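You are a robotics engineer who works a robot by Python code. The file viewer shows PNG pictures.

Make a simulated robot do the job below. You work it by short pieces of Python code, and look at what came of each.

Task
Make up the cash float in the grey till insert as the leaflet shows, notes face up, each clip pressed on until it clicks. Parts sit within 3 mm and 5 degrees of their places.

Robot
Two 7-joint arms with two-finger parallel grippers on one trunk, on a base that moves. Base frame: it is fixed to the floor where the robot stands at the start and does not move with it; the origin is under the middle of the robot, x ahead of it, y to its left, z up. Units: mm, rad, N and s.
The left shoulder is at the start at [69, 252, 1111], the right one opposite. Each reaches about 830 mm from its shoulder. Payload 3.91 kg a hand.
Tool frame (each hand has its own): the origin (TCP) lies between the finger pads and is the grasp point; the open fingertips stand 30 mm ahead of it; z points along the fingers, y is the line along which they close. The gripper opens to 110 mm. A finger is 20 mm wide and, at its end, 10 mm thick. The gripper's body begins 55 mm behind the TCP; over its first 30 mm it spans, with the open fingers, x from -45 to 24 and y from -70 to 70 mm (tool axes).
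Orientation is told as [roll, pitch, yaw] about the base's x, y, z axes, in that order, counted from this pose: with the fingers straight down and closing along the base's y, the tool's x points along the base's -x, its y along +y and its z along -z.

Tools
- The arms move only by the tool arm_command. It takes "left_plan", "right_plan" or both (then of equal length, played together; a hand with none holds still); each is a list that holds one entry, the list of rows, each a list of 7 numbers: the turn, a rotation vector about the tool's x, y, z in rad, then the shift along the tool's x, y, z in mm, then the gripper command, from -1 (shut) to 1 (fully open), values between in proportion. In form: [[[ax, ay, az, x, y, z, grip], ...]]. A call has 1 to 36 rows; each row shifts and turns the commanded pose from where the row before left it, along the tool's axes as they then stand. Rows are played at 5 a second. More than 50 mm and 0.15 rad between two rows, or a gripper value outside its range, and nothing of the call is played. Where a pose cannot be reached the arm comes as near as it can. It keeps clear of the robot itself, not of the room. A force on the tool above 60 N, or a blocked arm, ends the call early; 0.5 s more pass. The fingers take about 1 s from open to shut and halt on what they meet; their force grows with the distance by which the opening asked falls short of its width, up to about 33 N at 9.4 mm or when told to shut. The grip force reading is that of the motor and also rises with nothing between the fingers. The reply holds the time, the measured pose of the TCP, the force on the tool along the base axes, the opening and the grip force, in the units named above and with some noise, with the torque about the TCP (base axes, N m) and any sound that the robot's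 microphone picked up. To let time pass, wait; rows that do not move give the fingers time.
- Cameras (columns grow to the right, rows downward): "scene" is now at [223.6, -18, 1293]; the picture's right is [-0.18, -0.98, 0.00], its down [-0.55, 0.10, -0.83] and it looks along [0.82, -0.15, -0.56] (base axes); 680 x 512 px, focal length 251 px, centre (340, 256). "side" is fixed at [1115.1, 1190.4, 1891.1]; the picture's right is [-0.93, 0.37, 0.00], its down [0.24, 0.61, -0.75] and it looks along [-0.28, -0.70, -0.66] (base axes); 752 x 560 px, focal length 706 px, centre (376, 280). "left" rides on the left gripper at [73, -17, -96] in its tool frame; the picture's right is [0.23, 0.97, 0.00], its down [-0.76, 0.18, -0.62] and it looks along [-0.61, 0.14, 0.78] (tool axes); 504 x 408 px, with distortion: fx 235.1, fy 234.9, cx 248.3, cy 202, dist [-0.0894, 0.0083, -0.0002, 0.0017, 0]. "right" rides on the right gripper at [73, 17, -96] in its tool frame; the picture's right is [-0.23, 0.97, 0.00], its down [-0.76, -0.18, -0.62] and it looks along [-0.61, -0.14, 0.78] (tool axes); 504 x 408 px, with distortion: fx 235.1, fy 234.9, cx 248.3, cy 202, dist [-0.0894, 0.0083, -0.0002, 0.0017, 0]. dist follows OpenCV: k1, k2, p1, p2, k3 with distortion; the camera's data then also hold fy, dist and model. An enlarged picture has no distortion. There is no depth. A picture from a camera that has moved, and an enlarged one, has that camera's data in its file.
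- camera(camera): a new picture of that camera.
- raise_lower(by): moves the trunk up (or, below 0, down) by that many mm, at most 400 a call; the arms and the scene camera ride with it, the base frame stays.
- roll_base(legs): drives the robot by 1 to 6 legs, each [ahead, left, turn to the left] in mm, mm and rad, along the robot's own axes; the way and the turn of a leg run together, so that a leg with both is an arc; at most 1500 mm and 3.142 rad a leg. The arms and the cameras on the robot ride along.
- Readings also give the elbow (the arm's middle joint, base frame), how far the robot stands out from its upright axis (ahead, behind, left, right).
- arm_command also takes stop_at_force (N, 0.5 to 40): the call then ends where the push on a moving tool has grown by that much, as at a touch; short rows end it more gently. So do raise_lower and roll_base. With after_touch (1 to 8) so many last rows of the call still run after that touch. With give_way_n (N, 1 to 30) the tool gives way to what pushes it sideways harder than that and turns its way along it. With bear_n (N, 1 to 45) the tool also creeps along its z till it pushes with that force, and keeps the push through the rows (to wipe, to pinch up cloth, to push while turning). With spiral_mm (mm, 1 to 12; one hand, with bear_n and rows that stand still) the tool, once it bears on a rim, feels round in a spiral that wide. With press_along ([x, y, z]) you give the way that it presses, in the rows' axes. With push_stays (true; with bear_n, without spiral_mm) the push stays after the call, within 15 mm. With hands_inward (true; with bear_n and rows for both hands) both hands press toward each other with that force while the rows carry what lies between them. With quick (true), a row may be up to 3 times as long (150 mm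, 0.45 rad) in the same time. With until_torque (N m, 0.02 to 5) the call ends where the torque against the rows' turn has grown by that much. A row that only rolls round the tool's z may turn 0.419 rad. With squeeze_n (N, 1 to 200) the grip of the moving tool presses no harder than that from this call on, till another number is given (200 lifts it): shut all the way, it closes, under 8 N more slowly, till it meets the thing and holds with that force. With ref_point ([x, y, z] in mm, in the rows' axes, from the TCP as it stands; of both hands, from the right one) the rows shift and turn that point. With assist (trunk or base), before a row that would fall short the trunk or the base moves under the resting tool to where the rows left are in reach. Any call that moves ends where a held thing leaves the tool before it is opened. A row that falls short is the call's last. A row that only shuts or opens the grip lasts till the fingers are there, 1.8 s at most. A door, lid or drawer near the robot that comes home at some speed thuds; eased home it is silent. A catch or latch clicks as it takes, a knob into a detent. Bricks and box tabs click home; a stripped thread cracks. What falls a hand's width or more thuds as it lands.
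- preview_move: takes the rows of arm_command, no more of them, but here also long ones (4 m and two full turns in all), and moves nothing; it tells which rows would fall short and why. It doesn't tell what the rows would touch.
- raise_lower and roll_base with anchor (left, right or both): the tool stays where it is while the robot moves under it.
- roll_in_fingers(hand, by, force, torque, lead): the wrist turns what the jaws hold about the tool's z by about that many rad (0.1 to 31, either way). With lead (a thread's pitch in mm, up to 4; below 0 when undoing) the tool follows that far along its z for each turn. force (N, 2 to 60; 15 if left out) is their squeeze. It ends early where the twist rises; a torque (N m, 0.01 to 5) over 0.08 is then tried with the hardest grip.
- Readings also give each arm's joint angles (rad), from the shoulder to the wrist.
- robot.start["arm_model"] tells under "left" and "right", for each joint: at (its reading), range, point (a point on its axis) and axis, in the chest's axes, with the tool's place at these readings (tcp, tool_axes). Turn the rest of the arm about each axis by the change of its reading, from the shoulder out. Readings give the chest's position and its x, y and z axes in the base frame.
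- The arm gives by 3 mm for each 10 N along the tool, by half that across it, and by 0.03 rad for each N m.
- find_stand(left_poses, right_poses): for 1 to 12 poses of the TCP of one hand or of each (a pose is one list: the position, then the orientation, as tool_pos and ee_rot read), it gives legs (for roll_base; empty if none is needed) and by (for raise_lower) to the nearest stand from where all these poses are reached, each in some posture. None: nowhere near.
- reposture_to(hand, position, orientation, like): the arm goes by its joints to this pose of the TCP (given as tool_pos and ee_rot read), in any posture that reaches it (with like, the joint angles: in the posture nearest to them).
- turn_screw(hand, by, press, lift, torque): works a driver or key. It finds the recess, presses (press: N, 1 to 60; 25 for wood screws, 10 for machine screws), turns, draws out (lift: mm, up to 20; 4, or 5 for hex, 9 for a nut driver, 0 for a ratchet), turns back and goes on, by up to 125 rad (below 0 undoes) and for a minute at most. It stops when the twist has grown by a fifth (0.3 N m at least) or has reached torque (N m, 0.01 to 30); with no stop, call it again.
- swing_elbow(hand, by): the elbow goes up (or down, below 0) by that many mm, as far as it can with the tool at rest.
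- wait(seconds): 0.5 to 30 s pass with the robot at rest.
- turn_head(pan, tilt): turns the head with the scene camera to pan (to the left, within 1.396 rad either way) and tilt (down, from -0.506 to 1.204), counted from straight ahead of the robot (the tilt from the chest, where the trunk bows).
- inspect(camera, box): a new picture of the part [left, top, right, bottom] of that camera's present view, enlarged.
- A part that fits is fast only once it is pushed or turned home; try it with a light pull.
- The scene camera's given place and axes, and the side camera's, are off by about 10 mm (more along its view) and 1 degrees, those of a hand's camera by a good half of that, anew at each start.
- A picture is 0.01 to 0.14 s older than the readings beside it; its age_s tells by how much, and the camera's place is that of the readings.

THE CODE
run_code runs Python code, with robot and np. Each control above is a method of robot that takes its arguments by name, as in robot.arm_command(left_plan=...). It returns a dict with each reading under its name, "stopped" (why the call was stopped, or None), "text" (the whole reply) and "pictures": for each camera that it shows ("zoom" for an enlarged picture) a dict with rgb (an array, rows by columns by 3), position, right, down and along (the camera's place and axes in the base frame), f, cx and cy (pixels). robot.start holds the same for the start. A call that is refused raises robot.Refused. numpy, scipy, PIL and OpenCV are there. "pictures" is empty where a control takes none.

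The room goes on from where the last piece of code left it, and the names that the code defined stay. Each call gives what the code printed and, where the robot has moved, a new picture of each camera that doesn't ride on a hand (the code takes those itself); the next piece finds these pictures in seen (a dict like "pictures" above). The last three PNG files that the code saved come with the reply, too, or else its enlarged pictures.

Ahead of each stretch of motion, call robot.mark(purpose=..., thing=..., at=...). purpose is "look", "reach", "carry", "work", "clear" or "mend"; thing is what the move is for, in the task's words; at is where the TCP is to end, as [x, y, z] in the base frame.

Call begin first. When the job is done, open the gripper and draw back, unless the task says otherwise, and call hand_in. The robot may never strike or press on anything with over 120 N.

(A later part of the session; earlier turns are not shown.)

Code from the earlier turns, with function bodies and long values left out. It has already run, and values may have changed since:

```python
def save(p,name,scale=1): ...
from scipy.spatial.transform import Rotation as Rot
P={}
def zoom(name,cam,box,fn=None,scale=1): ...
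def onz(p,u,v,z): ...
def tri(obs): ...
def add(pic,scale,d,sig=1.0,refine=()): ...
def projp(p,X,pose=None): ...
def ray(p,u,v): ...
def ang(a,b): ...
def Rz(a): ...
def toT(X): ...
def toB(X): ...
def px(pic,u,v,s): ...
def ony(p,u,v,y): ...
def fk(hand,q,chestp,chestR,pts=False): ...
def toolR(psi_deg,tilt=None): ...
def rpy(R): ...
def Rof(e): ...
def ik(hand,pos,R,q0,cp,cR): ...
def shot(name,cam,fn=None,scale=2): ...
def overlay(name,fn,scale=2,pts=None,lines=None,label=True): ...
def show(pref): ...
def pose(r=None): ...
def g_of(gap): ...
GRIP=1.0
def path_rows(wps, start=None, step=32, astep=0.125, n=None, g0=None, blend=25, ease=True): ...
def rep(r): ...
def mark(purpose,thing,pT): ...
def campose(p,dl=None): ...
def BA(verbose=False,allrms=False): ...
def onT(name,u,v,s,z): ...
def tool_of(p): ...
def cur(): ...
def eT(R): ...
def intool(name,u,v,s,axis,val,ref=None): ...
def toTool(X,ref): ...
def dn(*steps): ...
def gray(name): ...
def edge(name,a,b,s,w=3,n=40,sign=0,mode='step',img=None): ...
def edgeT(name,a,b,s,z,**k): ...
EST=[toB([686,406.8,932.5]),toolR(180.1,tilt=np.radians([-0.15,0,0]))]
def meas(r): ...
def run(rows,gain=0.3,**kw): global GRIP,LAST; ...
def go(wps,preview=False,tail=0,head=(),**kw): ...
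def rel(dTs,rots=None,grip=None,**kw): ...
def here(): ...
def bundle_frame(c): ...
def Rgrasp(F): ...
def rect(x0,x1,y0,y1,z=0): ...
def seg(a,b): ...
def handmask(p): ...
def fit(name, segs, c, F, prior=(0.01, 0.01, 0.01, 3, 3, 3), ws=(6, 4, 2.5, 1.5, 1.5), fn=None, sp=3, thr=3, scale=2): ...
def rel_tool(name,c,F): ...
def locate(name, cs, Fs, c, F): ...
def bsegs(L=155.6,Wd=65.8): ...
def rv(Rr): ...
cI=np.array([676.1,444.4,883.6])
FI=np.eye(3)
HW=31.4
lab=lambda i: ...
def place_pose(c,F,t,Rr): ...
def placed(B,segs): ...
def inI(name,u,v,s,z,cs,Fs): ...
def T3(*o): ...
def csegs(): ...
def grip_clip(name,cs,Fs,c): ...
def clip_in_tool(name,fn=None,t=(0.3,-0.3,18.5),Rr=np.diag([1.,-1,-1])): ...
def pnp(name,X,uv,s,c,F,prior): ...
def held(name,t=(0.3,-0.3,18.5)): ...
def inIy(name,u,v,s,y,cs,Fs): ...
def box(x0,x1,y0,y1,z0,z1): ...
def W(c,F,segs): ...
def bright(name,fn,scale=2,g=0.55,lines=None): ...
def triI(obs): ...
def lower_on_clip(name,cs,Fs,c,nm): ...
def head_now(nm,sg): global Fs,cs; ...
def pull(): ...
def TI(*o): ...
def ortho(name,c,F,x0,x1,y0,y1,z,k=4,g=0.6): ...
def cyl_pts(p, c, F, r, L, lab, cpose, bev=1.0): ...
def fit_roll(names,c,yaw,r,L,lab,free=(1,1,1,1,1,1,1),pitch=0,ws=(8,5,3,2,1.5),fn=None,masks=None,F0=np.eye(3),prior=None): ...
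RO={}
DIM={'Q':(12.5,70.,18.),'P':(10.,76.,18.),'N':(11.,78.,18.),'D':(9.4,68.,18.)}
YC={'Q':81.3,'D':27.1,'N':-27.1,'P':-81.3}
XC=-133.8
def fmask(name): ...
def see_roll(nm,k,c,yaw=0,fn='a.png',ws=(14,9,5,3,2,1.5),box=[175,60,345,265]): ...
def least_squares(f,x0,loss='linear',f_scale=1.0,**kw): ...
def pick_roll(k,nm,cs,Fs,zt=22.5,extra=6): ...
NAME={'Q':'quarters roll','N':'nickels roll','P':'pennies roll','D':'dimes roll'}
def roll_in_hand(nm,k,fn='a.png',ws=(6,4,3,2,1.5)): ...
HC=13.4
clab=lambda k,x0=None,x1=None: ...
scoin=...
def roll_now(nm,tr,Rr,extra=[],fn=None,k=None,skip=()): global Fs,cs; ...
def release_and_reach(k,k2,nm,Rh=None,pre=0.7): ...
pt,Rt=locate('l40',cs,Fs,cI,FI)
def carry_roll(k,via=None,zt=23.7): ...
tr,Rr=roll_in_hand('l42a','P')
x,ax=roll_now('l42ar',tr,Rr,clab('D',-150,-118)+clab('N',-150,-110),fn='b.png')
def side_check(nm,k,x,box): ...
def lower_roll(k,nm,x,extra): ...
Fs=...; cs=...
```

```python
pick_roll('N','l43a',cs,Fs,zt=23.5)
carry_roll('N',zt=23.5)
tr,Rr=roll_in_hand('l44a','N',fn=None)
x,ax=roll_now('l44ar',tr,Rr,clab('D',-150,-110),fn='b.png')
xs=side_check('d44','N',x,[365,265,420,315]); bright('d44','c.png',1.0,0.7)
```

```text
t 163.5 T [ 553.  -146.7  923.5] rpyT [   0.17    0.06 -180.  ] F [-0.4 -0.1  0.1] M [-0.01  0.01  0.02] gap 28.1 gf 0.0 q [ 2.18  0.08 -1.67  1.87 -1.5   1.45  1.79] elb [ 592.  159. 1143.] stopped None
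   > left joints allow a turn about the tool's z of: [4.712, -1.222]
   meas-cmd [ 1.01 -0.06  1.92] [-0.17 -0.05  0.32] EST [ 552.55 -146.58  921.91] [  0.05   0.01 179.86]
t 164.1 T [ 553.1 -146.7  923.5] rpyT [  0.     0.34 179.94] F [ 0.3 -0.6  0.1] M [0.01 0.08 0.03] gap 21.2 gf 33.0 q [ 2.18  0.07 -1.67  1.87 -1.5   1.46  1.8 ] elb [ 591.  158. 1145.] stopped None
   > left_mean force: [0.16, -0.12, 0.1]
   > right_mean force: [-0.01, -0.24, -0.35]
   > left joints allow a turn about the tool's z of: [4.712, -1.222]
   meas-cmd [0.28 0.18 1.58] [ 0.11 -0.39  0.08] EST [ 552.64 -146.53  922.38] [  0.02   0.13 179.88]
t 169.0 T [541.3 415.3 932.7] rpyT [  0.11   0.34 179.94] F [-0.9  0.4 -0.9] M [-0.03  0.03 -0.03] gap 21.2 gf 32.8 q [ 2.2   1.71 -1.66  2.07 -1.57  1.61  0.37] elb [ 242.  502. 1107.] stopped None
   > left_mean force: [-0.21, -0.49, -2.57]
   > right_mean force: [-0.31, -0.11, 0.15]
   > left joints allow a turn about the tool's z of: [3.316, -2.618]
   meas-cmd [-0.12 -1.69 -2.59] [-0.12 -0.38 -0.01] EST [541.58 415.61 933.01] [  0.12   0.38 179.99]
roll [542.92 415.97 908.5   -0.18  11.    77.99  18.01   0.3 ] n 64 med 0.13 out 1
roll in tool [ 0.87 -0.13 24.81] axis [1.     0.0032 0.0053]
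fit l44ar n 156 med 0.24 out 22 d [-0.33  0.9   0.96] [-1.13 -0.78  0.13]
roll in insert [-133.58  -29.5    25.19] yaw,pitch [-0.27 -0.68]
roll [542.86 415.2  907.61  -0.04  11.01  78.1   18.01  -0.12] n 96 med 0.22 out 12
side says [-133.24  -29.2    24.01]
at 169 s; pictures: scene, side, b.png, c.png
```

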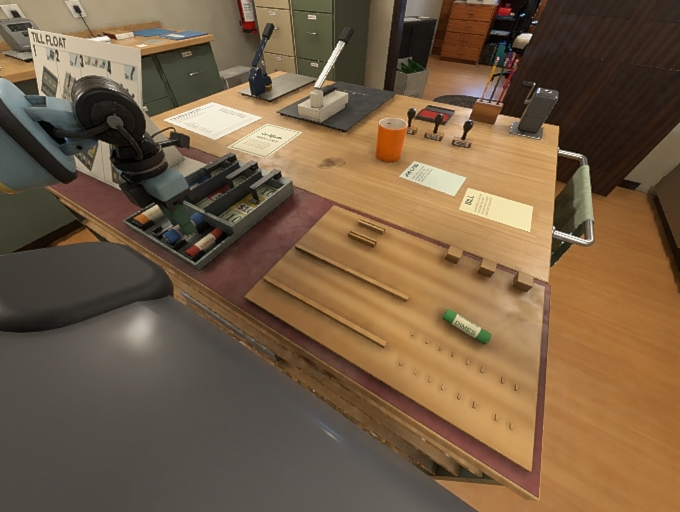

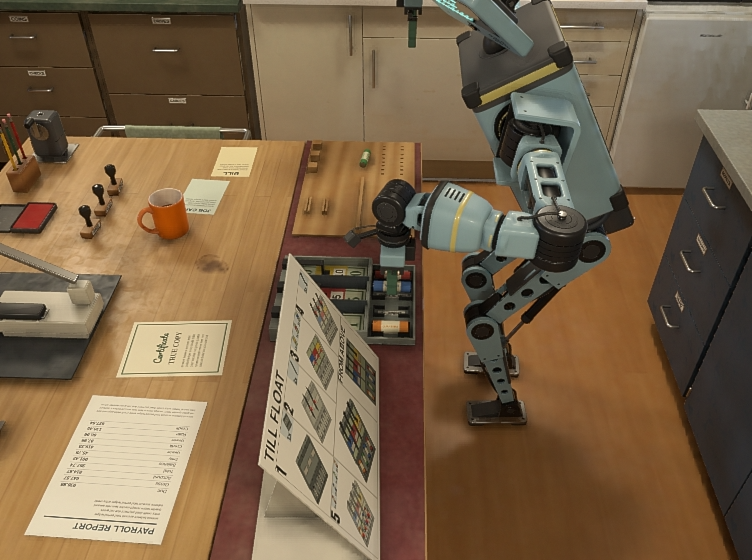

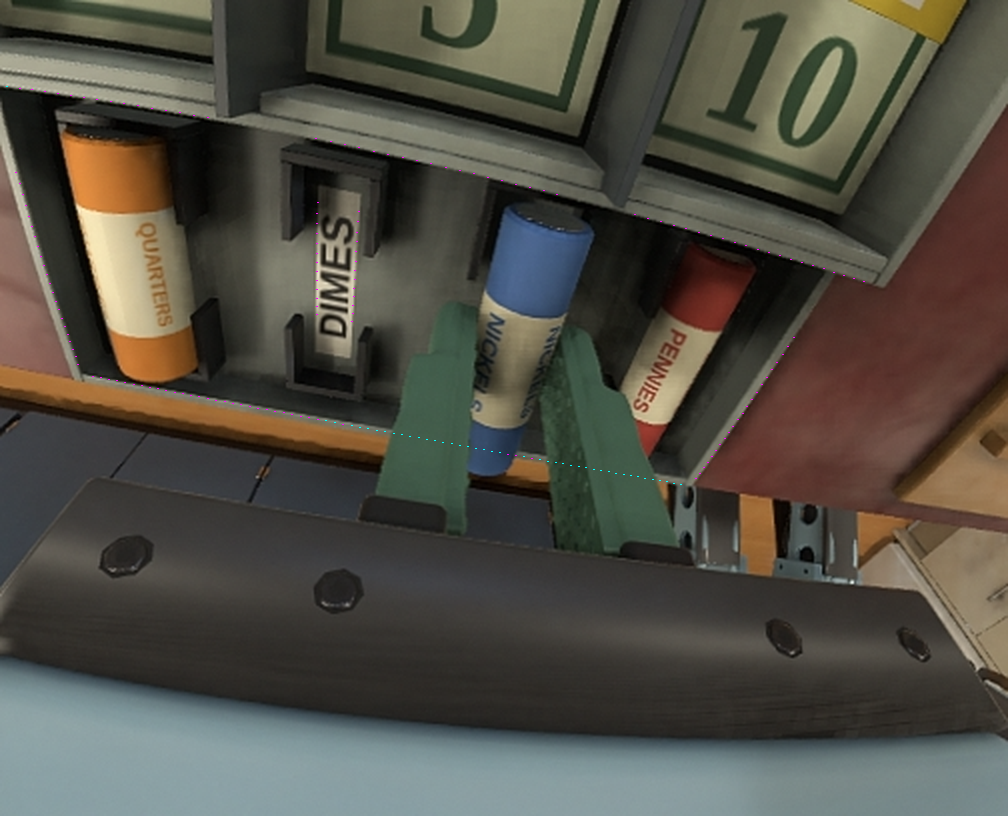

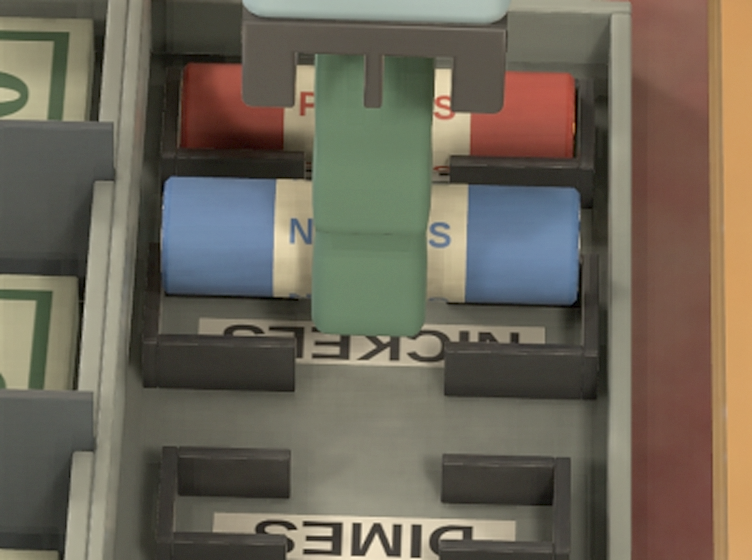

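```python
import io,contextlib,re
def roll_now(nm,tr,Rr,extra=[],fn=None):
    global cs,Fs
    if nm not in P: shot(nm,'left')
    best=None
    for d0 in [(1,0,0),(1,0,-1.5),(1,0,1.5),(1,1.2,0),(1,-1.2,0),(-.3,0,0),(2.3,0,0)]:
        b=io.StringIO()
        with contextlib.redirect_stdout(b): c_,F_=fit(nm,scoin+extra,cI+d0,FI,prior=(.004,.004,.005,3,3,3),ws=(2.5,1.5,1.5),thr=2)
        m=re.search(r'n (\d+) med ([\d.]+) out (\d+)',b.getvalue()); sc_=(int(m[1])-2*int(m[3]))-200*float(m[2])
        if best is None or sc_>best[0]: best=(sc_,c_,F_)
    cs,Fs=fit(nm,scoin+extra,best[1],best[2],prior=(.004,.004,.005,3,3,3),ws=(1.5,),thr=2,fn=fn)
    t0,Rt=tool_of(P[nm]); x=Fs.T@(toT(t0+Rt@tr)-cs); ax=Fs.T@toT(Rt@Rr[:,0]); print('roll in insert',x.round(2),'yaw,pitch',np.degrees(ax[1:]).round(2),'seen',(cs-cI).round(2),np.degrees(Rot.from_matrix(Fs).as_rotvec()).round(2)); return x,ax
x,ax=roll_now('l44ar',tr,Rr,clab('D',-150,-110),fn='b.png')
print('N far cradle left arm tip',inI('l44ar',473,278,2,12,cs,Fs),'D arm tips',[inI('l44ar',u,v,2,10.3,cs,Fs) for u,v in[(287,239),(370,255),(299,315),(366,328)]])
```

```text
fit l44ar n 160 med 0.12 out 0 d [ 0.03 -0.02  0.09] [ 0.01 -0.03 -0.  ]
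roll in insert [-133.59  -28.48   24.33] yaw,pitch [-0.05 -0.07] seen [ 0.53 -0.14  1.02] [ 0.05 -0.18 -0.09]
N far cradle left arm tip [-118.65  -14.28   12.  ] D arm tips [array([-119.09,   38.14,   10.3 ]), array([-118.93,   15.03,   10.3 ]), array([-142.33,   35.02,   10.3 ]), array([-142.41,   14.51,   10.3 ])]
at 169 s; pictures: b.png
```

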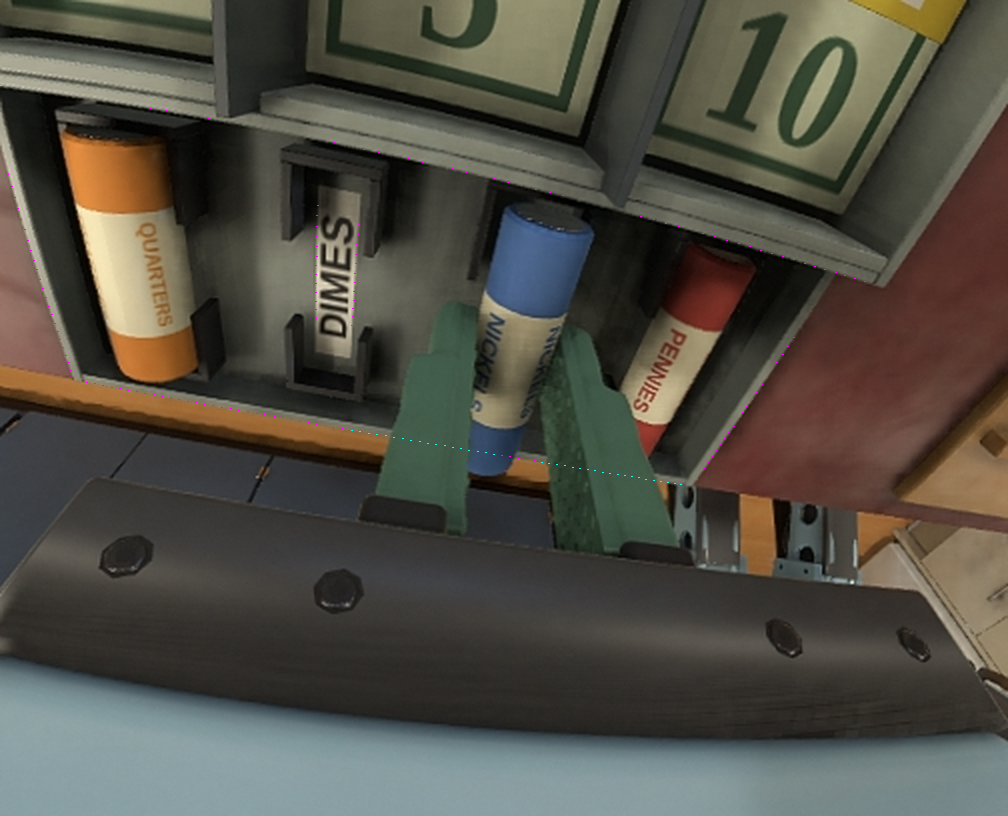

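```python
ok=lower_roll('N','l44ar',x,clab('D',-150,-110)); print(ok)
h=here(); c=RO['D'][:3]
for psi in (262.2,82.2):
    go([(h+[0,0,48],toolR(180),GRIP),(c+[0,30,72],toolR(psi),GRIP),(c+[0,0,52],toolR(psi),GRIP),(c+[0,0,24],toolR(psi),GRIP)],blend=14,preview=True)
```

```text
t 171.8 T [541.9 416.5 920.4] rpyT [   0.17    0.34 -180.  ] F [ 0.3 -0.4 -2.3] M [-0.01 -0.01 -0.03] gap 21.2 gf 32.9 q [ 2.18  1.71 -1.68  2.07 -1.58  1.57  0.36] elb [ 242.  497. 1109.] stopped None
   > left joints allow a turn about the tool's z of: [3.316, -2.618]
   meas-cmd [ 0.27 -0.29  1.69] [ 0.01 -0.15 -0.14] EST [541.56 417.15 919.02] [   0.17    0.28 -179.86]
fit l44ar2 n 150 med 0.12 out 0 d [ 0.02 -0.02  0.09] [ 0.02 -0.03 -0.  ]
roll in insert [-133.76  -26.45   11.41] yaw,pitch [-0.   -0.04] seen [ 0.42 -0.66  0.62] [ 0.14 -0.16 -0.1 ]
True
22 NOT MOVED: every row is in reach
22 NOT MOVED: every row is in reach
at 172 s; pictures: scene, side
```

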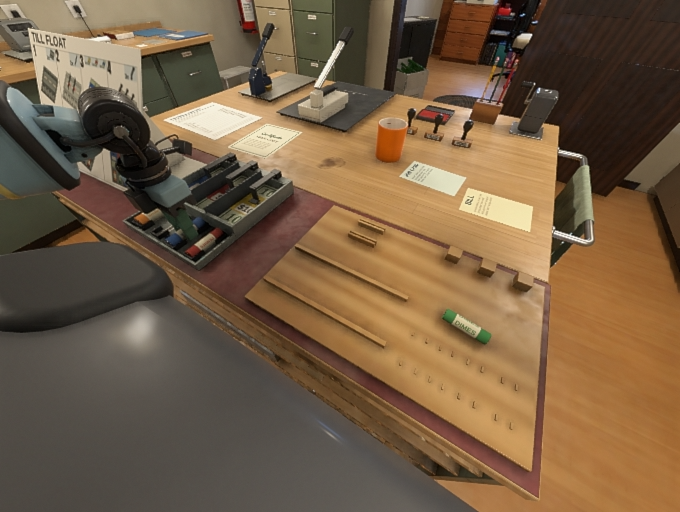

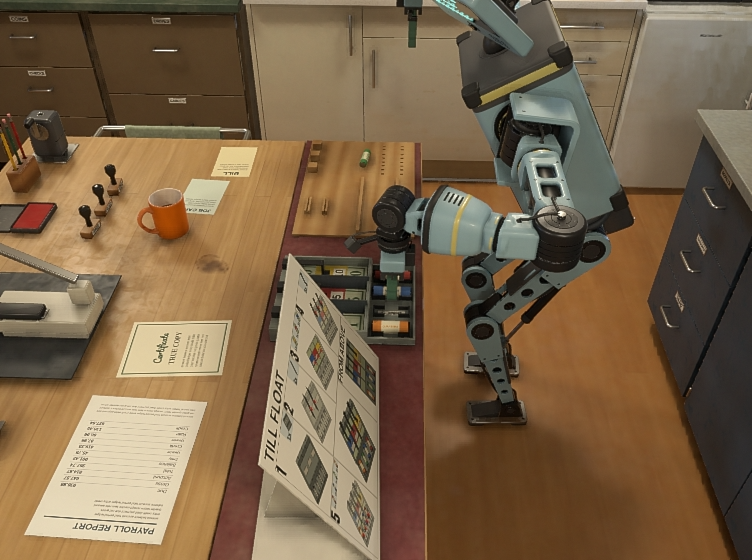

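```python
release_and_reach('N','D','l45a',Rh=toolR(262.2),pre=0.7)
cs,Fs,t_,R_=see_roll('l45a','D',RO['D'][:3]+[0.5,1,0],yaw=82.2,ws=(9,6,4,3,2,1.5))
```

```text
t 172.4 T [541.7 417.8 919.1] rpyT [   0.17    0.34 -180.  ] F [ 0.7 -0.3 -0.6] M [0.01 0.   0.  ] gap 21.2 gf 33.2 q [ 2.18  1.72 -1.68  2.07 -1.58  1.57  0.36] elb [ 242.  497. 1109.] stopped None
   > left joints allow a turn about the tool's z of: [3.316, -2.618]
   meas-cmd [ 0.43 -0.63 -0.06] [ 0.12 -0.11 -0.15] EST [541.49 417.75 919.11] [   0.25    0.3  -179.86]
t 173.0 T [541.8 417.7 919.1] rpyT [  0.11   0.29 179.89] F [-0.9  0.8  0.1] M [-0.03  0.02 -0.05] gap 28.1 gf 0.0 q [ 2.17  1.71 -1.68  2.07 -1.58  1.57  0.36] elb [ 242.  497. 1109.] stopped None
   > left_mean force: [-0.05, 0.16, -0.23]
   > right_mean force: [0.03, -0.29, 0.26]
   > left joints allow a turn about the tool's z of: [3.316, -2.618]
   meas-cmd [ 0.34 -0.54 -0.03] [ 0.13 -0.04 -0.18] EST [541.59 417.59 919.1 ] [   0.21    0.31 -179.92]
t 177.7 T [ 628.2 -122.1  949.1] rpyT [ -0.34  -0.06 -97.88] F [ 0.   0.  -0.8] M [ 0.   -0.01 -0.01] gap 28.1 gf 0.1 q [ 2.22  0.15 -1.66  1.7  -1.43  1.49  2.97] elb [ 588.  187. 1160.] stopped None
   > left_mean force: [0.06, 0.13, -0.46]
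   > right_mean force: [0.12, 0.13, 0.06]
   > left joints allow a turn about the tool's z of: [5.934, 0.0]
   meas-cmd [ 1.38 -1.78  0.79] [ 0.04  0.31 -0.1 ] EST [ 627.74 -120.04  948.37] [ -0.09   0.   -97.83]
roll [ 628.27 -118.21  896.97   82.18    9.41   67.99   18.     -0.26] n 98 med 0.16 out 1
roll in tool [ 2.05 -0.95 51.78] axis [ 1.     -0.0018 -0.0034]
at 178 s; pictures: scene, side, a.png
```

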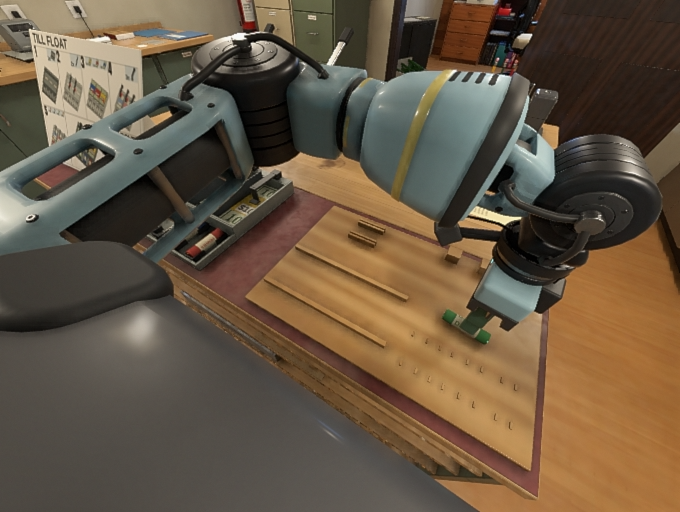

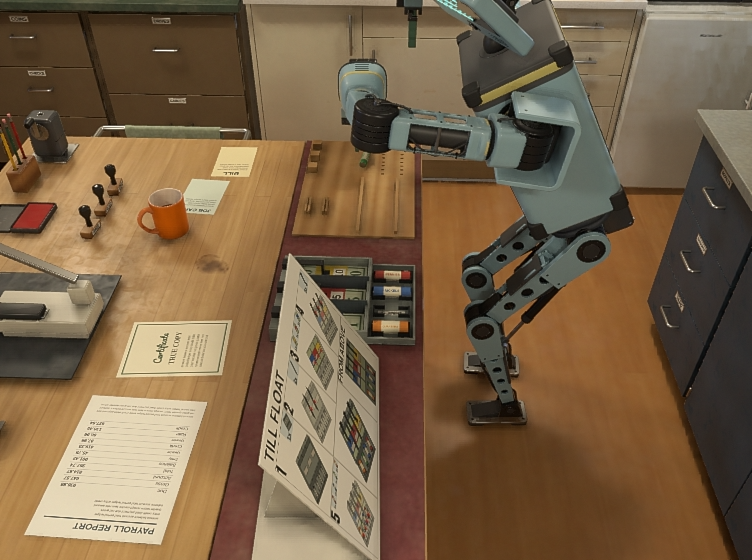

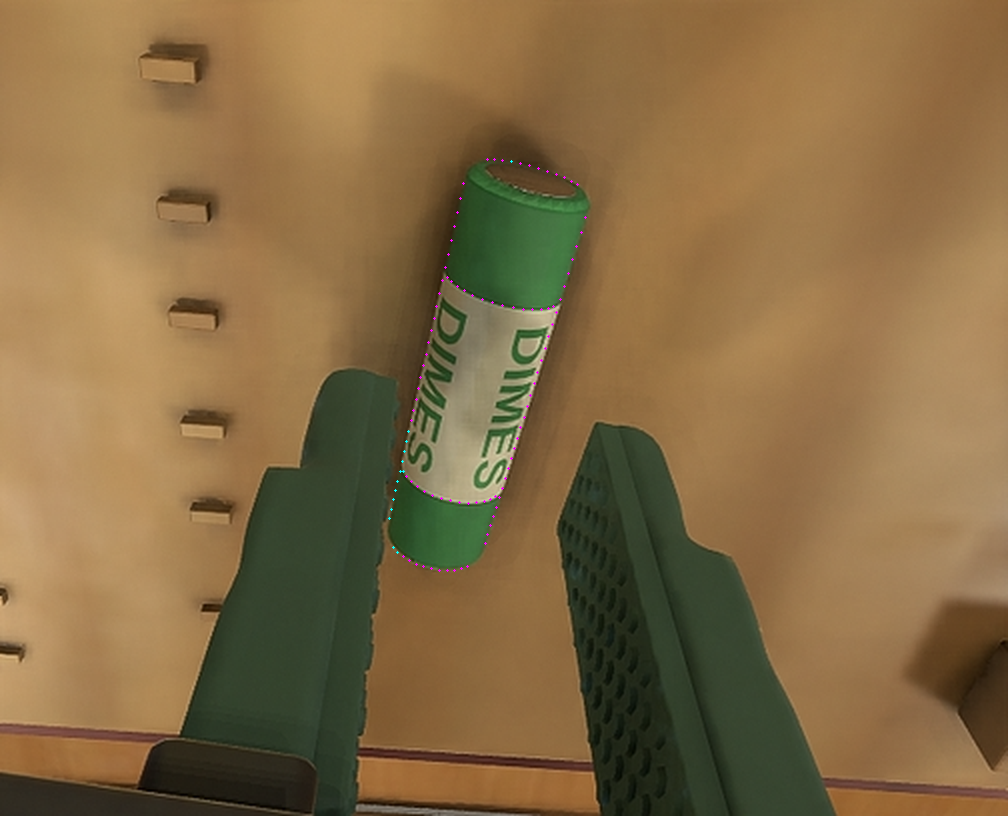

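```python
pick_roll('D','l45a',cs,Fs,zt=24,extra=7)
carry_roll('D',zt=24)
tr,Rr=roll_in_hand('l46a','D',fn=None)
x,ax=roll_now('l46ar',tr,Rr,[],fn='b.png')
xs=side_check('d46','D',x,[365,283,420,333]); bright('d46','c.png',1.0,0.7)
```

```text
t 179.3 T [ 628.9 -119.2  919.5] rpyT [  0.11   0.23 -97.83] F [0.3 0.3 0.1] M [0.   0.02 0.01] gap 26.4 gf 0.0 q [ 2.17  0.16 -1.7   1.71 -1.48  1.45  2.98] elb [ 593.  187. 1148.] stopped None
   > left joints allow a turn about the tool's z of: [5.934, 0.0]
   meas-cmd [ 1.29  0.7  -0.14] [ 0.19 -0.13 -0.  ] EST [ 627.66 -119.69  920.09] [  0.03   0.06 -97.83]
t 179.9 T [ 628.9 -119.2  919.5] rpyT [  0.17   0.17 -97.54] F [-0.1 -0.1  0. ] M [-0.07 -0.02  0.  ] gap 18.2 gf 32.7 q [ 2.17  0.16 -1.7   1.71 -1.49  1.45  2.99] elb [ 593.  187. 1148.] stopped None
   > left_mean force: [0.13, 0.52, 0.06]
   > right_mean force: [0.12, 0.15, 0.18]
   > left joints allow a turn about the tool's z of: [5.934, 0.0]
   meas-cmd [ 1.42  0.94 -0.01] [ 0.15 -0.14  0.29] EST [ 628.08 -119.41  920.09] [  0.07   0.11 -97.75]
t 185.0 T [540.6 473.3 932.2] rpyT [   0.17   -0.17 -180.  ] F [-0.1 -0.5 -1.4] M [-0.01  0.01  0.01] gap 17.9 gf 33.2 q [ 2.2   1.74 -1.65  1.92 -1.57  1.62  0.18] elb [ 231.  499. 1106.] stopped None
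   > left_mean force: [0.39, -0.13, -1.44]
   > right_mean force: [0.04, -0.28, -0.04]
   > left joints allow a turn about the tool's z of: [3.142, -2.793]
   meas-cmd [-1.74  1.76 -0.65] [-0.13  0.12 -0.02] EST [541.18 472.03 932.61] [  0.04  -0.03 180.  ]
roll [539.46 473.46 909.12  -0.1    9.4   67.99  18.01  -0.08] n 56 med 0.14 out 0
roll in tool [ 0.13 -0.26 22.98] axis [ 1.      0.0018 -0.0014]
fit l46ar n 144 med 0.13 out 1 d [ 0.02 -0.05  0.08] [ 0.02 -0.02 -0.01]
roll in insert [-136.8    29.3    26.08] yaw,pitch [ 0.04 -0.13] seen [ 0.14 -0.62 -0.24] [ 0.08 -0.15 -0.17]
roll [539.41 473.98 909.62   0.09   9.44  68.09  17.99   0.04] n 91 med 0.27 out 9
side says [-136.69   29.58   26.02]
at 185 s; pictures: scene, side, b.png, c.png
```

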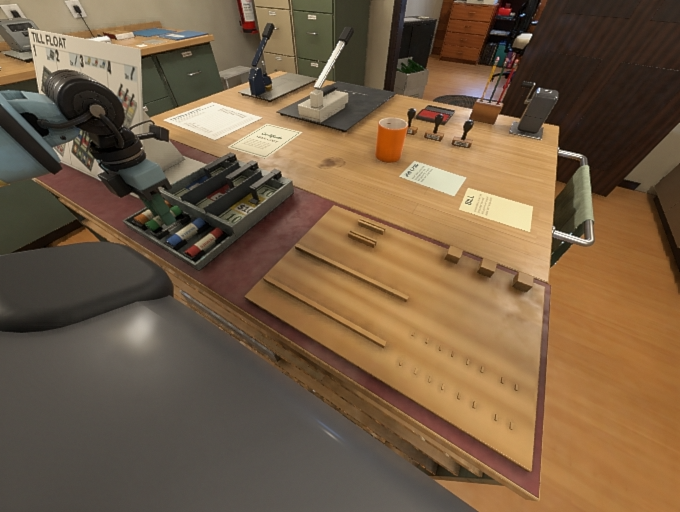

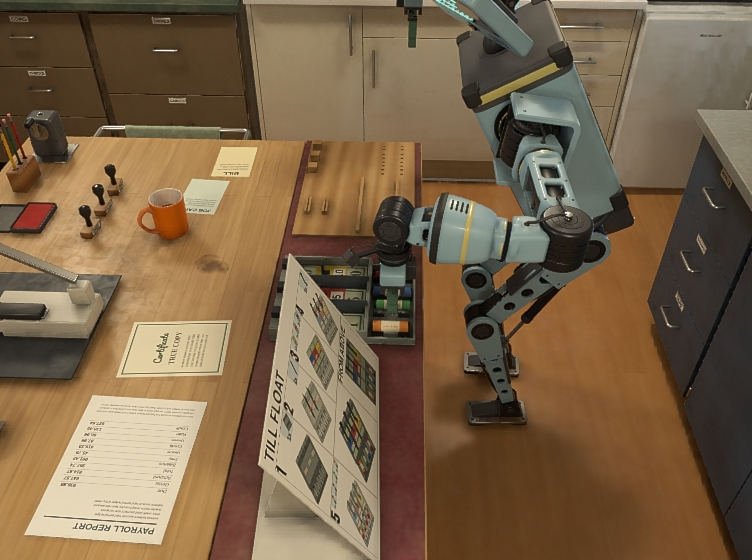

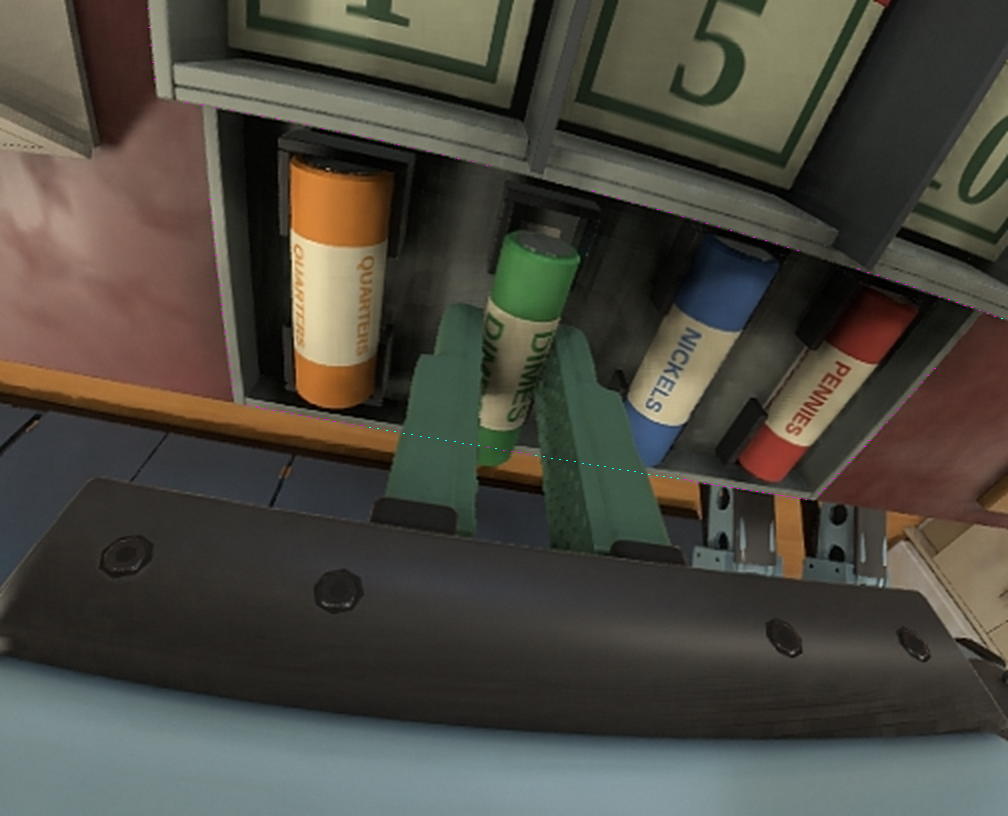

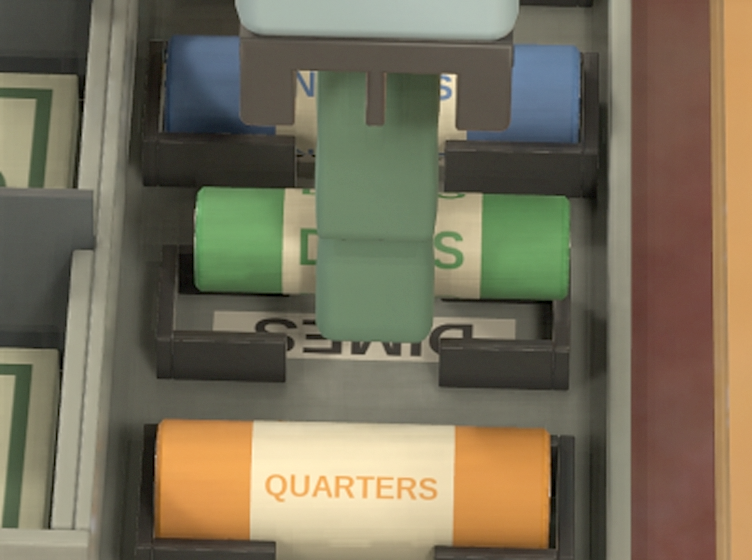

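```python
pt,Rt=locate('l46ar',cs,Fs,cI,FI); EST[0],EST[1]=pt,Rt
rel([[1.6,-1.2,-1.5],[1.5,-1.1,-1.5],[0,0,0]],stop_at_force=4.5)
x,ax=roll_now('l47',tr,Rr,[])
if abs(x[0]+133.65)<1.5 and abs(x[1]-27.1)<1.5:
    ok=lower_roll('D','l47',x,[]); print(ok)
zoom('d47','side',[365,258,425,350]); bright('d47','c.png',1.3,0.7)
```

```text
t 185.8 T [544.5 471.2 930. ] rpyT [   0.17   -0.17 -180.  ] F [ 0.4  0.5 -0.7] M [-0.01 -0.03  0.01] gap 17.9 gf 33.1 q [ 2.19  1.74 -1.65  1.91 -1.57  1.61  0.18] elb [ 236.  498. 1108.] stopped None
   > left joints allow a turn about the tool's z of: [3.142, -2.793]
   meas-cmd [ 1.58 -0.07  0.27] [ 0.01 -0.12 -0.11] EST [542.83 471.18 929.74] [   0.16   -0.17 -179.89]
fit l47 n 142 med 0.12 out 1 d [ 0.03 -0.07  0.11] [ 0.03 -0.03 -0.01]
roll in insert [-133.71   27.1    22.85] yaw,pitch [ 0.1  -0.11] seen [ 1.07 -0.57  0.8 ] [ 0.08 -0.18 -0.14]
t 188.7 T [543.  470.8 917. ] rpyT [   0.11    0.17 -180.  ] F [-0.7  0.3  3. ] M [-0.   -0.09  0.03] gap 17.9 gf 33.1 q [ 2.17  1.74 -1.67  1.91 -1.59  1.57  0.18] elb [ 236.  499. 1107.] stopped None
   > left joints allow a turn about the tool's z of: [3.142, -2.793]
   meas-cmd [ 0.58 -0.62  1.67] [ 0.09 -0.33 -0.1 ] EST [542.57 471.13 915.58] [   0.18   -0.09 -179.93]
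fit l472 n 138 med 0.12 out 2 d [ 0.02 -0.05  0.08] [ 0.02 -0.03 -0.01]
roll in insert [-133.7    26.77    9.4 ] yaw,pitch [0.08 0.07] seen [ 0.66 -0.72  0.79] [ 0.01 -0.11 -0.17]
True
at 189 s; pictures: scene, side, c.png
```

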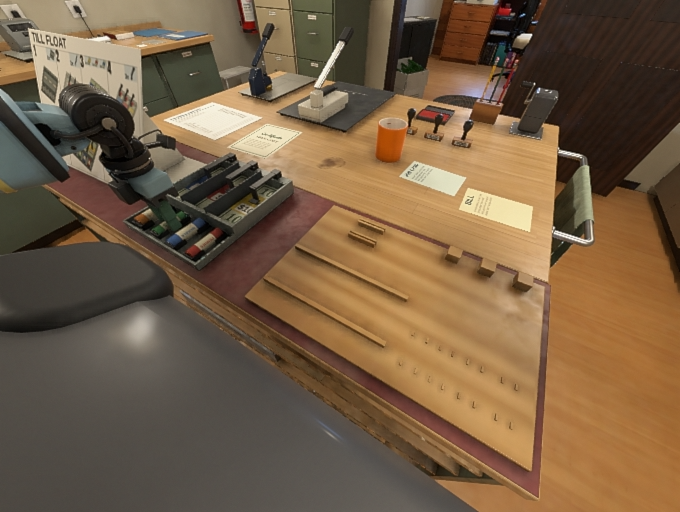

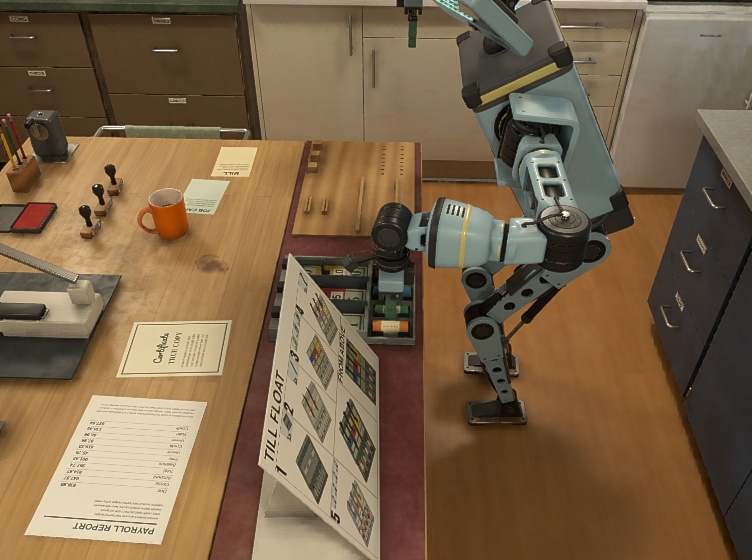

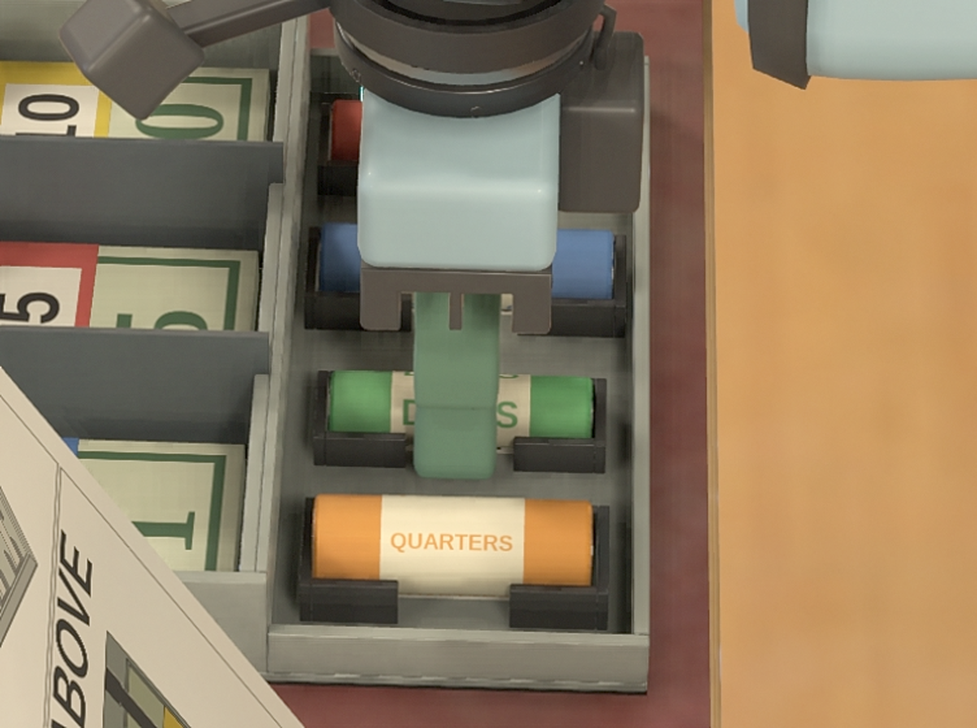

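```python
mark('clear','dimes roll',[665,420,1070])
g=g_of(2*9.4+7); run([[0,0,0,0,0,0,g]])
h=here()
go([(h+[0,0,55],toolR(180),g),(h+[25,-10,100],toolR(180),g_of(60)),([665,420,1070],toolR(180),1.0)],blend=18,tail=1)
shot('l48','left'); zoom('l48a','left',[110,0,420,265],'a.png',2.2)
zoom('s48','scene',[115,135,305,277]); bright('s48','b.png',1.6,0.8)
zoom('s48l','scene',[15,20,165,205],'c.png',1.6)
```

```text
t 189.3 T [542.5 471.  915.1] rpyT [   0.11    0.17 -180.  ] F [ 0.9 -0.  -0.2] M [-0.03  0.02 -0.01] gap 25.9 gf 0.0 q [ 2.17  1.74 -1.68  1.92 -1.59  1.56  0.18] elb [ 236.  499. 1107.] stopped None
   > left_mean force: [-0.26, 0.21, 0.85]
   > right_mean force: [0.13, 0.27, 0.05]
   > left joints allow a turn about the tool's z of: [3.142, -2.793]
   meas-cmd [ 0.86  0.06 -0.94] [ 0.05 -0.19 -0.15] EST [542.53 470.98 915.7 ] [   0.13    0.05 -179.87]
t 191.7 T [ 666.7  419.2 1070.6] rpyT [ -0.23   0.06 179.83] F [0.3 0.3 0.2] M [-0.    0.01 -0.01] gap 109.9 gf 0.0 q [ 2.38  1.27 -1.52  1.54 -1.49  1.92  0.29] elb [ 381.  474. 1154.] stopped None
   > left joints allow a turn about the tool's z of: [3.142, -2.618]
   meas-cmd [ 1.85 -0.05 -0.02] [ 0.21 -0.06 -0.19] EST [ 665.56  419.99 1069.99] [ -0.06   0.02 179.94]
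at 192 s; pictures: scene, side, a.png, b.png, c.png
```

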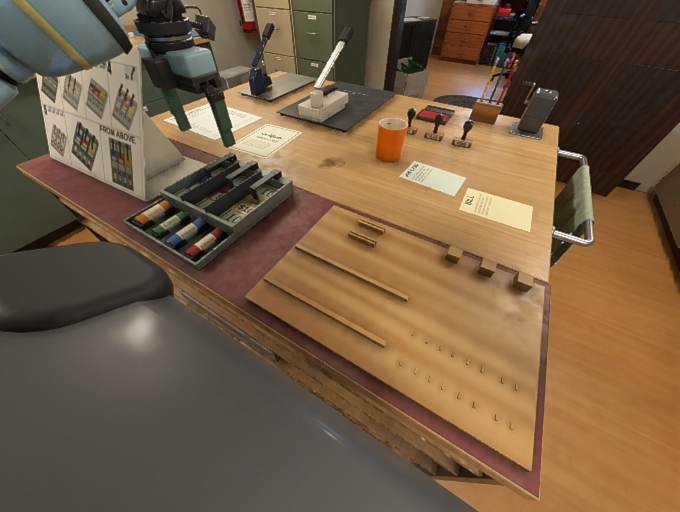

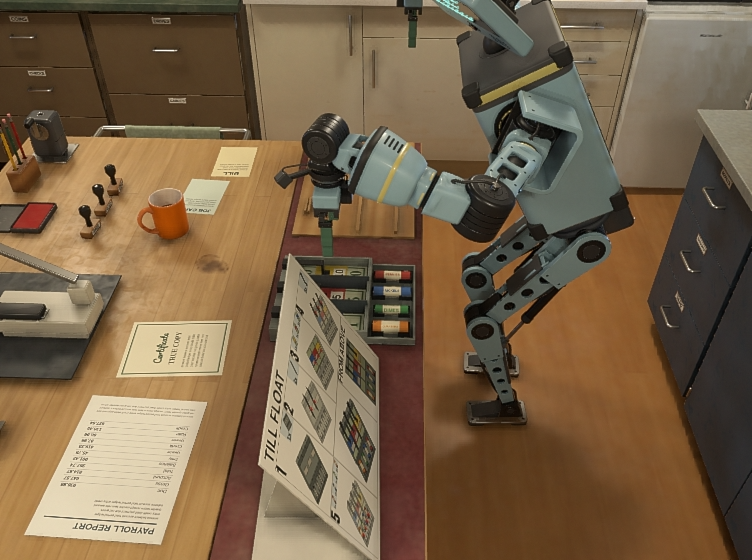

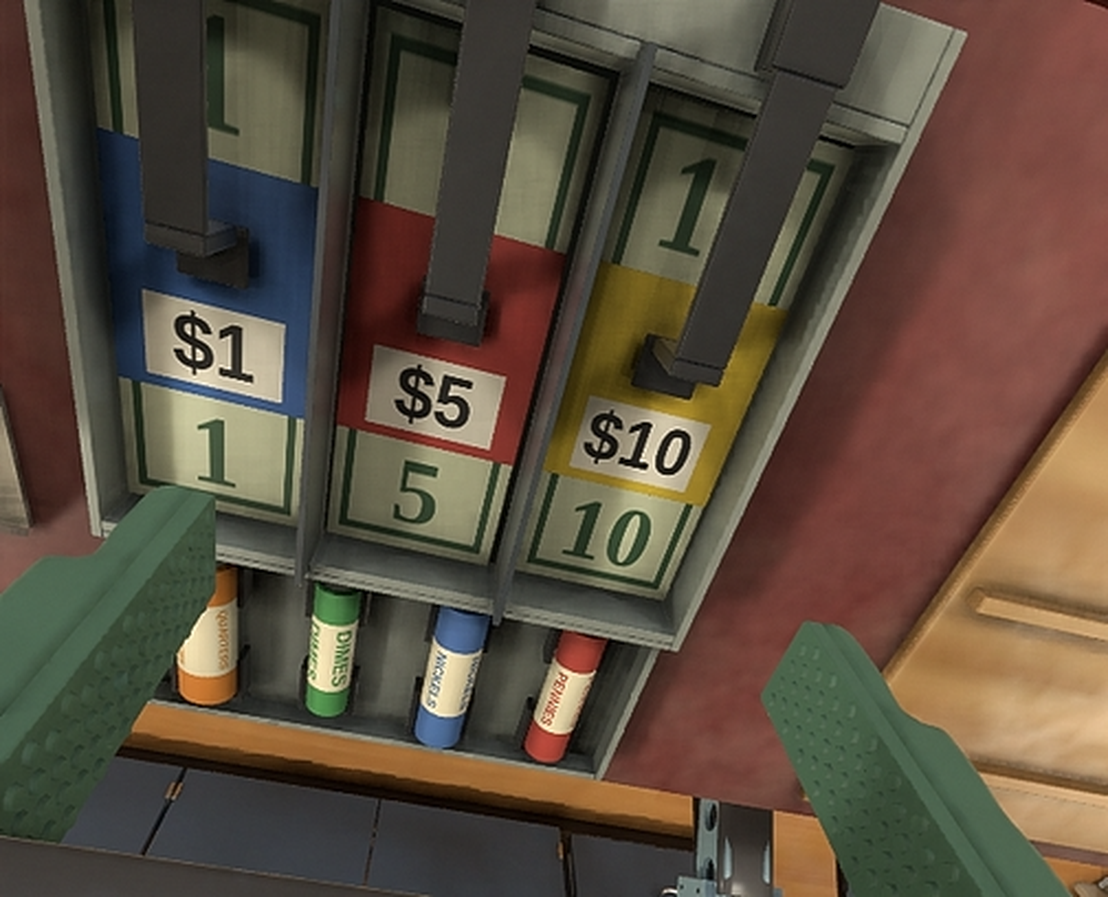

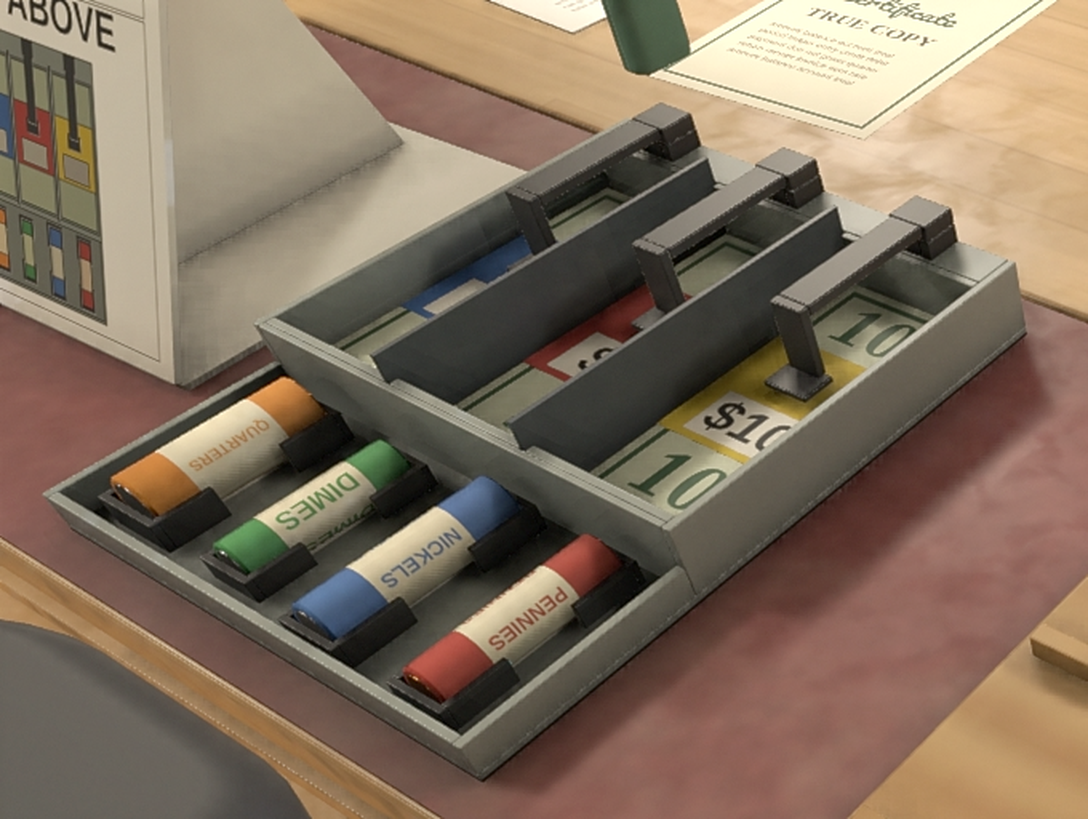

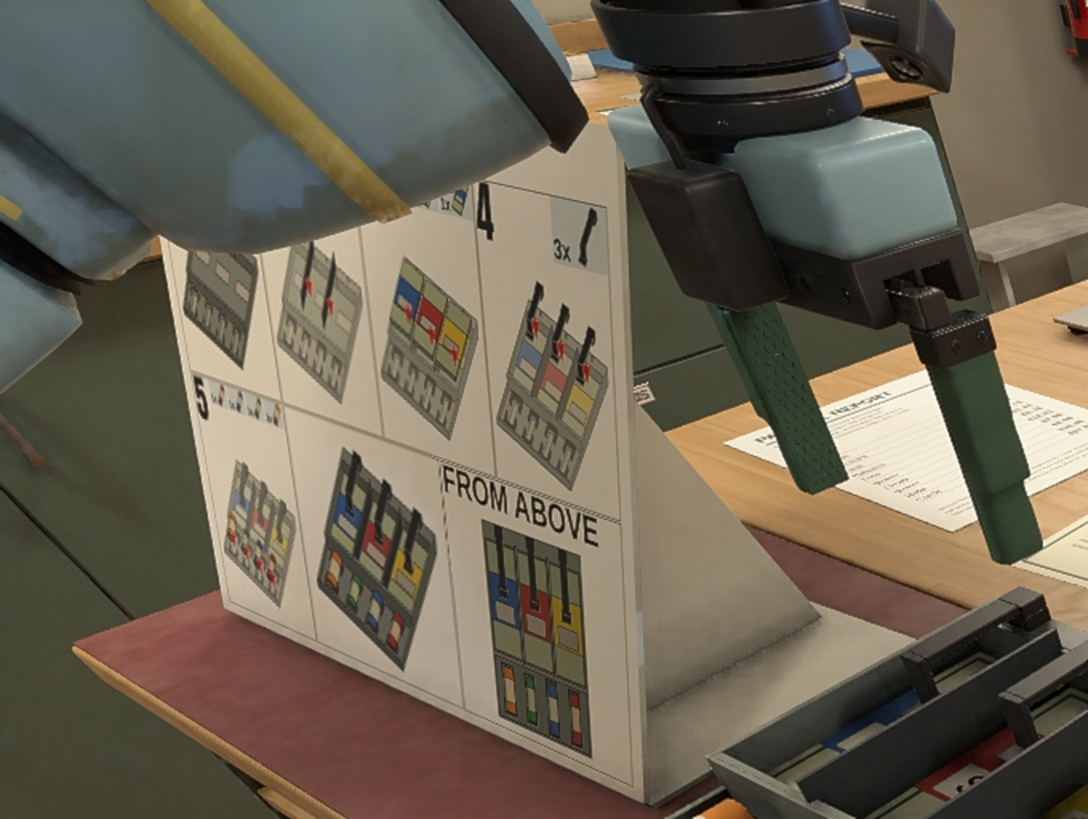

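```python
sfin=seg((-86,114.9,HW),(80,114.9,HW))+seg((-86,-114.9,HW),(103,-114.9,HW))+seg((-182.7,-112,HC),(-182.7,90,HC))+seg((-180,-114.9,HC),(-125,-114.9,HC))+seg((-87.6,-110,HW),(-87.6,-45,HW))+seg((-87.6,-30,HW),(-87.6,25,HW))+seg((104.8,-112,HW),(104.8,-90,HW))
cs,Fs=fit('l48a',sfin,cI+[1,0,0],FI,prior=(.004,.004,.005,3,3,3),ws=(3,2,1.5,1.5),thr=2)
for n_,y in (('$1',75.35),('$5',0),('$10',-75.35)):
    cb,Fb=fit('l48a',rect(-31,-5,-23,23,.6)+seg((-35,-30,.3),(-35,30,.3))+seg((35,-30,.3),(35,30,.3)),cs+Fs@[0,y,10.3],Fs,prior=(.003,.003,.03,3,3,.5),ws=(4,2.5,1.5),sp=1.5)
    print(n_,'off',(Fs.T@(cb-cs)-[0,y,10.3]).round(1),np.degrees(Rot.from_matrix(Fs.T@Fb).as_rotvec()).round(1))
for y in (75.3,0,-75.3):
    cb,Fb=fit('l48a',seg((-78,8,-.3),(-20,8,-.3))+seg((-78,-8,-.3),(-20,-8,-.3))+seg((-80.3,-7,-.3),(-80.3,7,-.3)),cs+Fs@[95,y,47.3],Fs,prior=(.002,.002,.05,3,3,.3),ws=(4,2.5,1.5),sp=1.5)
    print('clip off',(Fs.T@(cb-cs)-[95,y,47.3]).round(1),np.degrees(Rot.from_matrix(Fs.T@Fb).as_rotvec()).round(1))
zoom('d48','side',[365,258,425,350])
for k in 'QDNP':
    xs,_=fit_roll(['d48'],cI+[-133.65,YC[k],DIM[k][0]],0,*DIM[k],ws=(3,2,1.5),prior=[3,.5,2,1,.02,.05,.03,.5]); print(k,(xs[:3]-cI-[-133.65,YC[k],DIM[k][0]]).round(1))
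print('divider tops',[inI('l48a',u,v,2.2,43.2,cs,Fs) for u,v in[(651,43),(499,626),(300,586)]])
```

```text
fit l48a n 234 med 0.12 out 2 d [ 1.17  0.83 -0.26] [ 0.06 -0.2  -0.11]
fit l48a n 162 med 0.12 out 0 d [-0.33  1.1  -0.38] [ 0.02 -0.03 -0.33]
$1 off [-0.3  1.1 -0.4] [ 0.  -0.  -0.3]
fit l48a n 164 med 0.12 out 1 d [ 0.23  0.62 -0.24] [-0.   -0.03 -0.32]
$5 off [ 0.2  0.6 -0.2] [-0.  -0.  -0.3]
fit l48a n 163 med 0.12 out 0 d [ 1.   -0.14  0.06] [-0.01  0.03  0.07]
$10 off [ 1.  -0.1  0.1] [-0.   0.   0.1]
fit l48a n 69 med 0.21 out 6 d [ 0.56 -0.18  0.03] [0.01 0.   0.22]
clip off [ 0.6 -0.2  0. ] [0.  0.  0.2]
fit l48a n 85 med 0.14 out 1 d [ 0.42  0.03 -0.07] [-0.   -0.01  0.33]
clip off [ 0.4  0.  -0.1] [-0.  -0.   0.3]
fit l48a n 84 med 0.27 out 28 d [0.63 0.55 0.18] [-0.03  0.02  0.21]
clip off [0.6 0.5 0.2] [-0.   0.   0.2]
roll [543.38 526.02 896.86   0.25  12.5   70.06  18.     0.07] n 89 med 0.17 out 3
Q [0.9 0.3 0.8]
roll [542.41 471.67 892.96   0.62   9.41  68.03  18.     0.26] n 93 med 0.36 out 9
D [-0.   0.2 -0. ]
roll [542.19 417.37 894.44   0.1   11.01  78.    18.     0.12] n 86 med 0.37 out 2
N [-0.3  0.1 -0.2]
roll [542.32 363.14 893.46  -0.18  10.01  76.    18.     0.04] n 86 med 0.28 out 4
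P [-0.1  0.  -0.1]
divider tops [array([ 83.9 , -36.56,  43.2 ]), array([-84.81, -38.4 ,  43.2 ]), array([-84.42,  36.88,  43.2 ])]
at 192 s; pictures: 416_zoom.png
```

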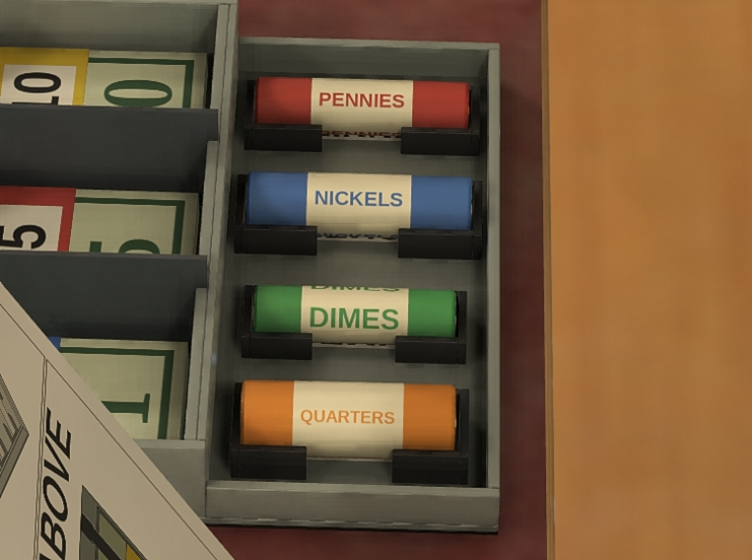

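Request:
hand_in()

```text
Handed in.
```

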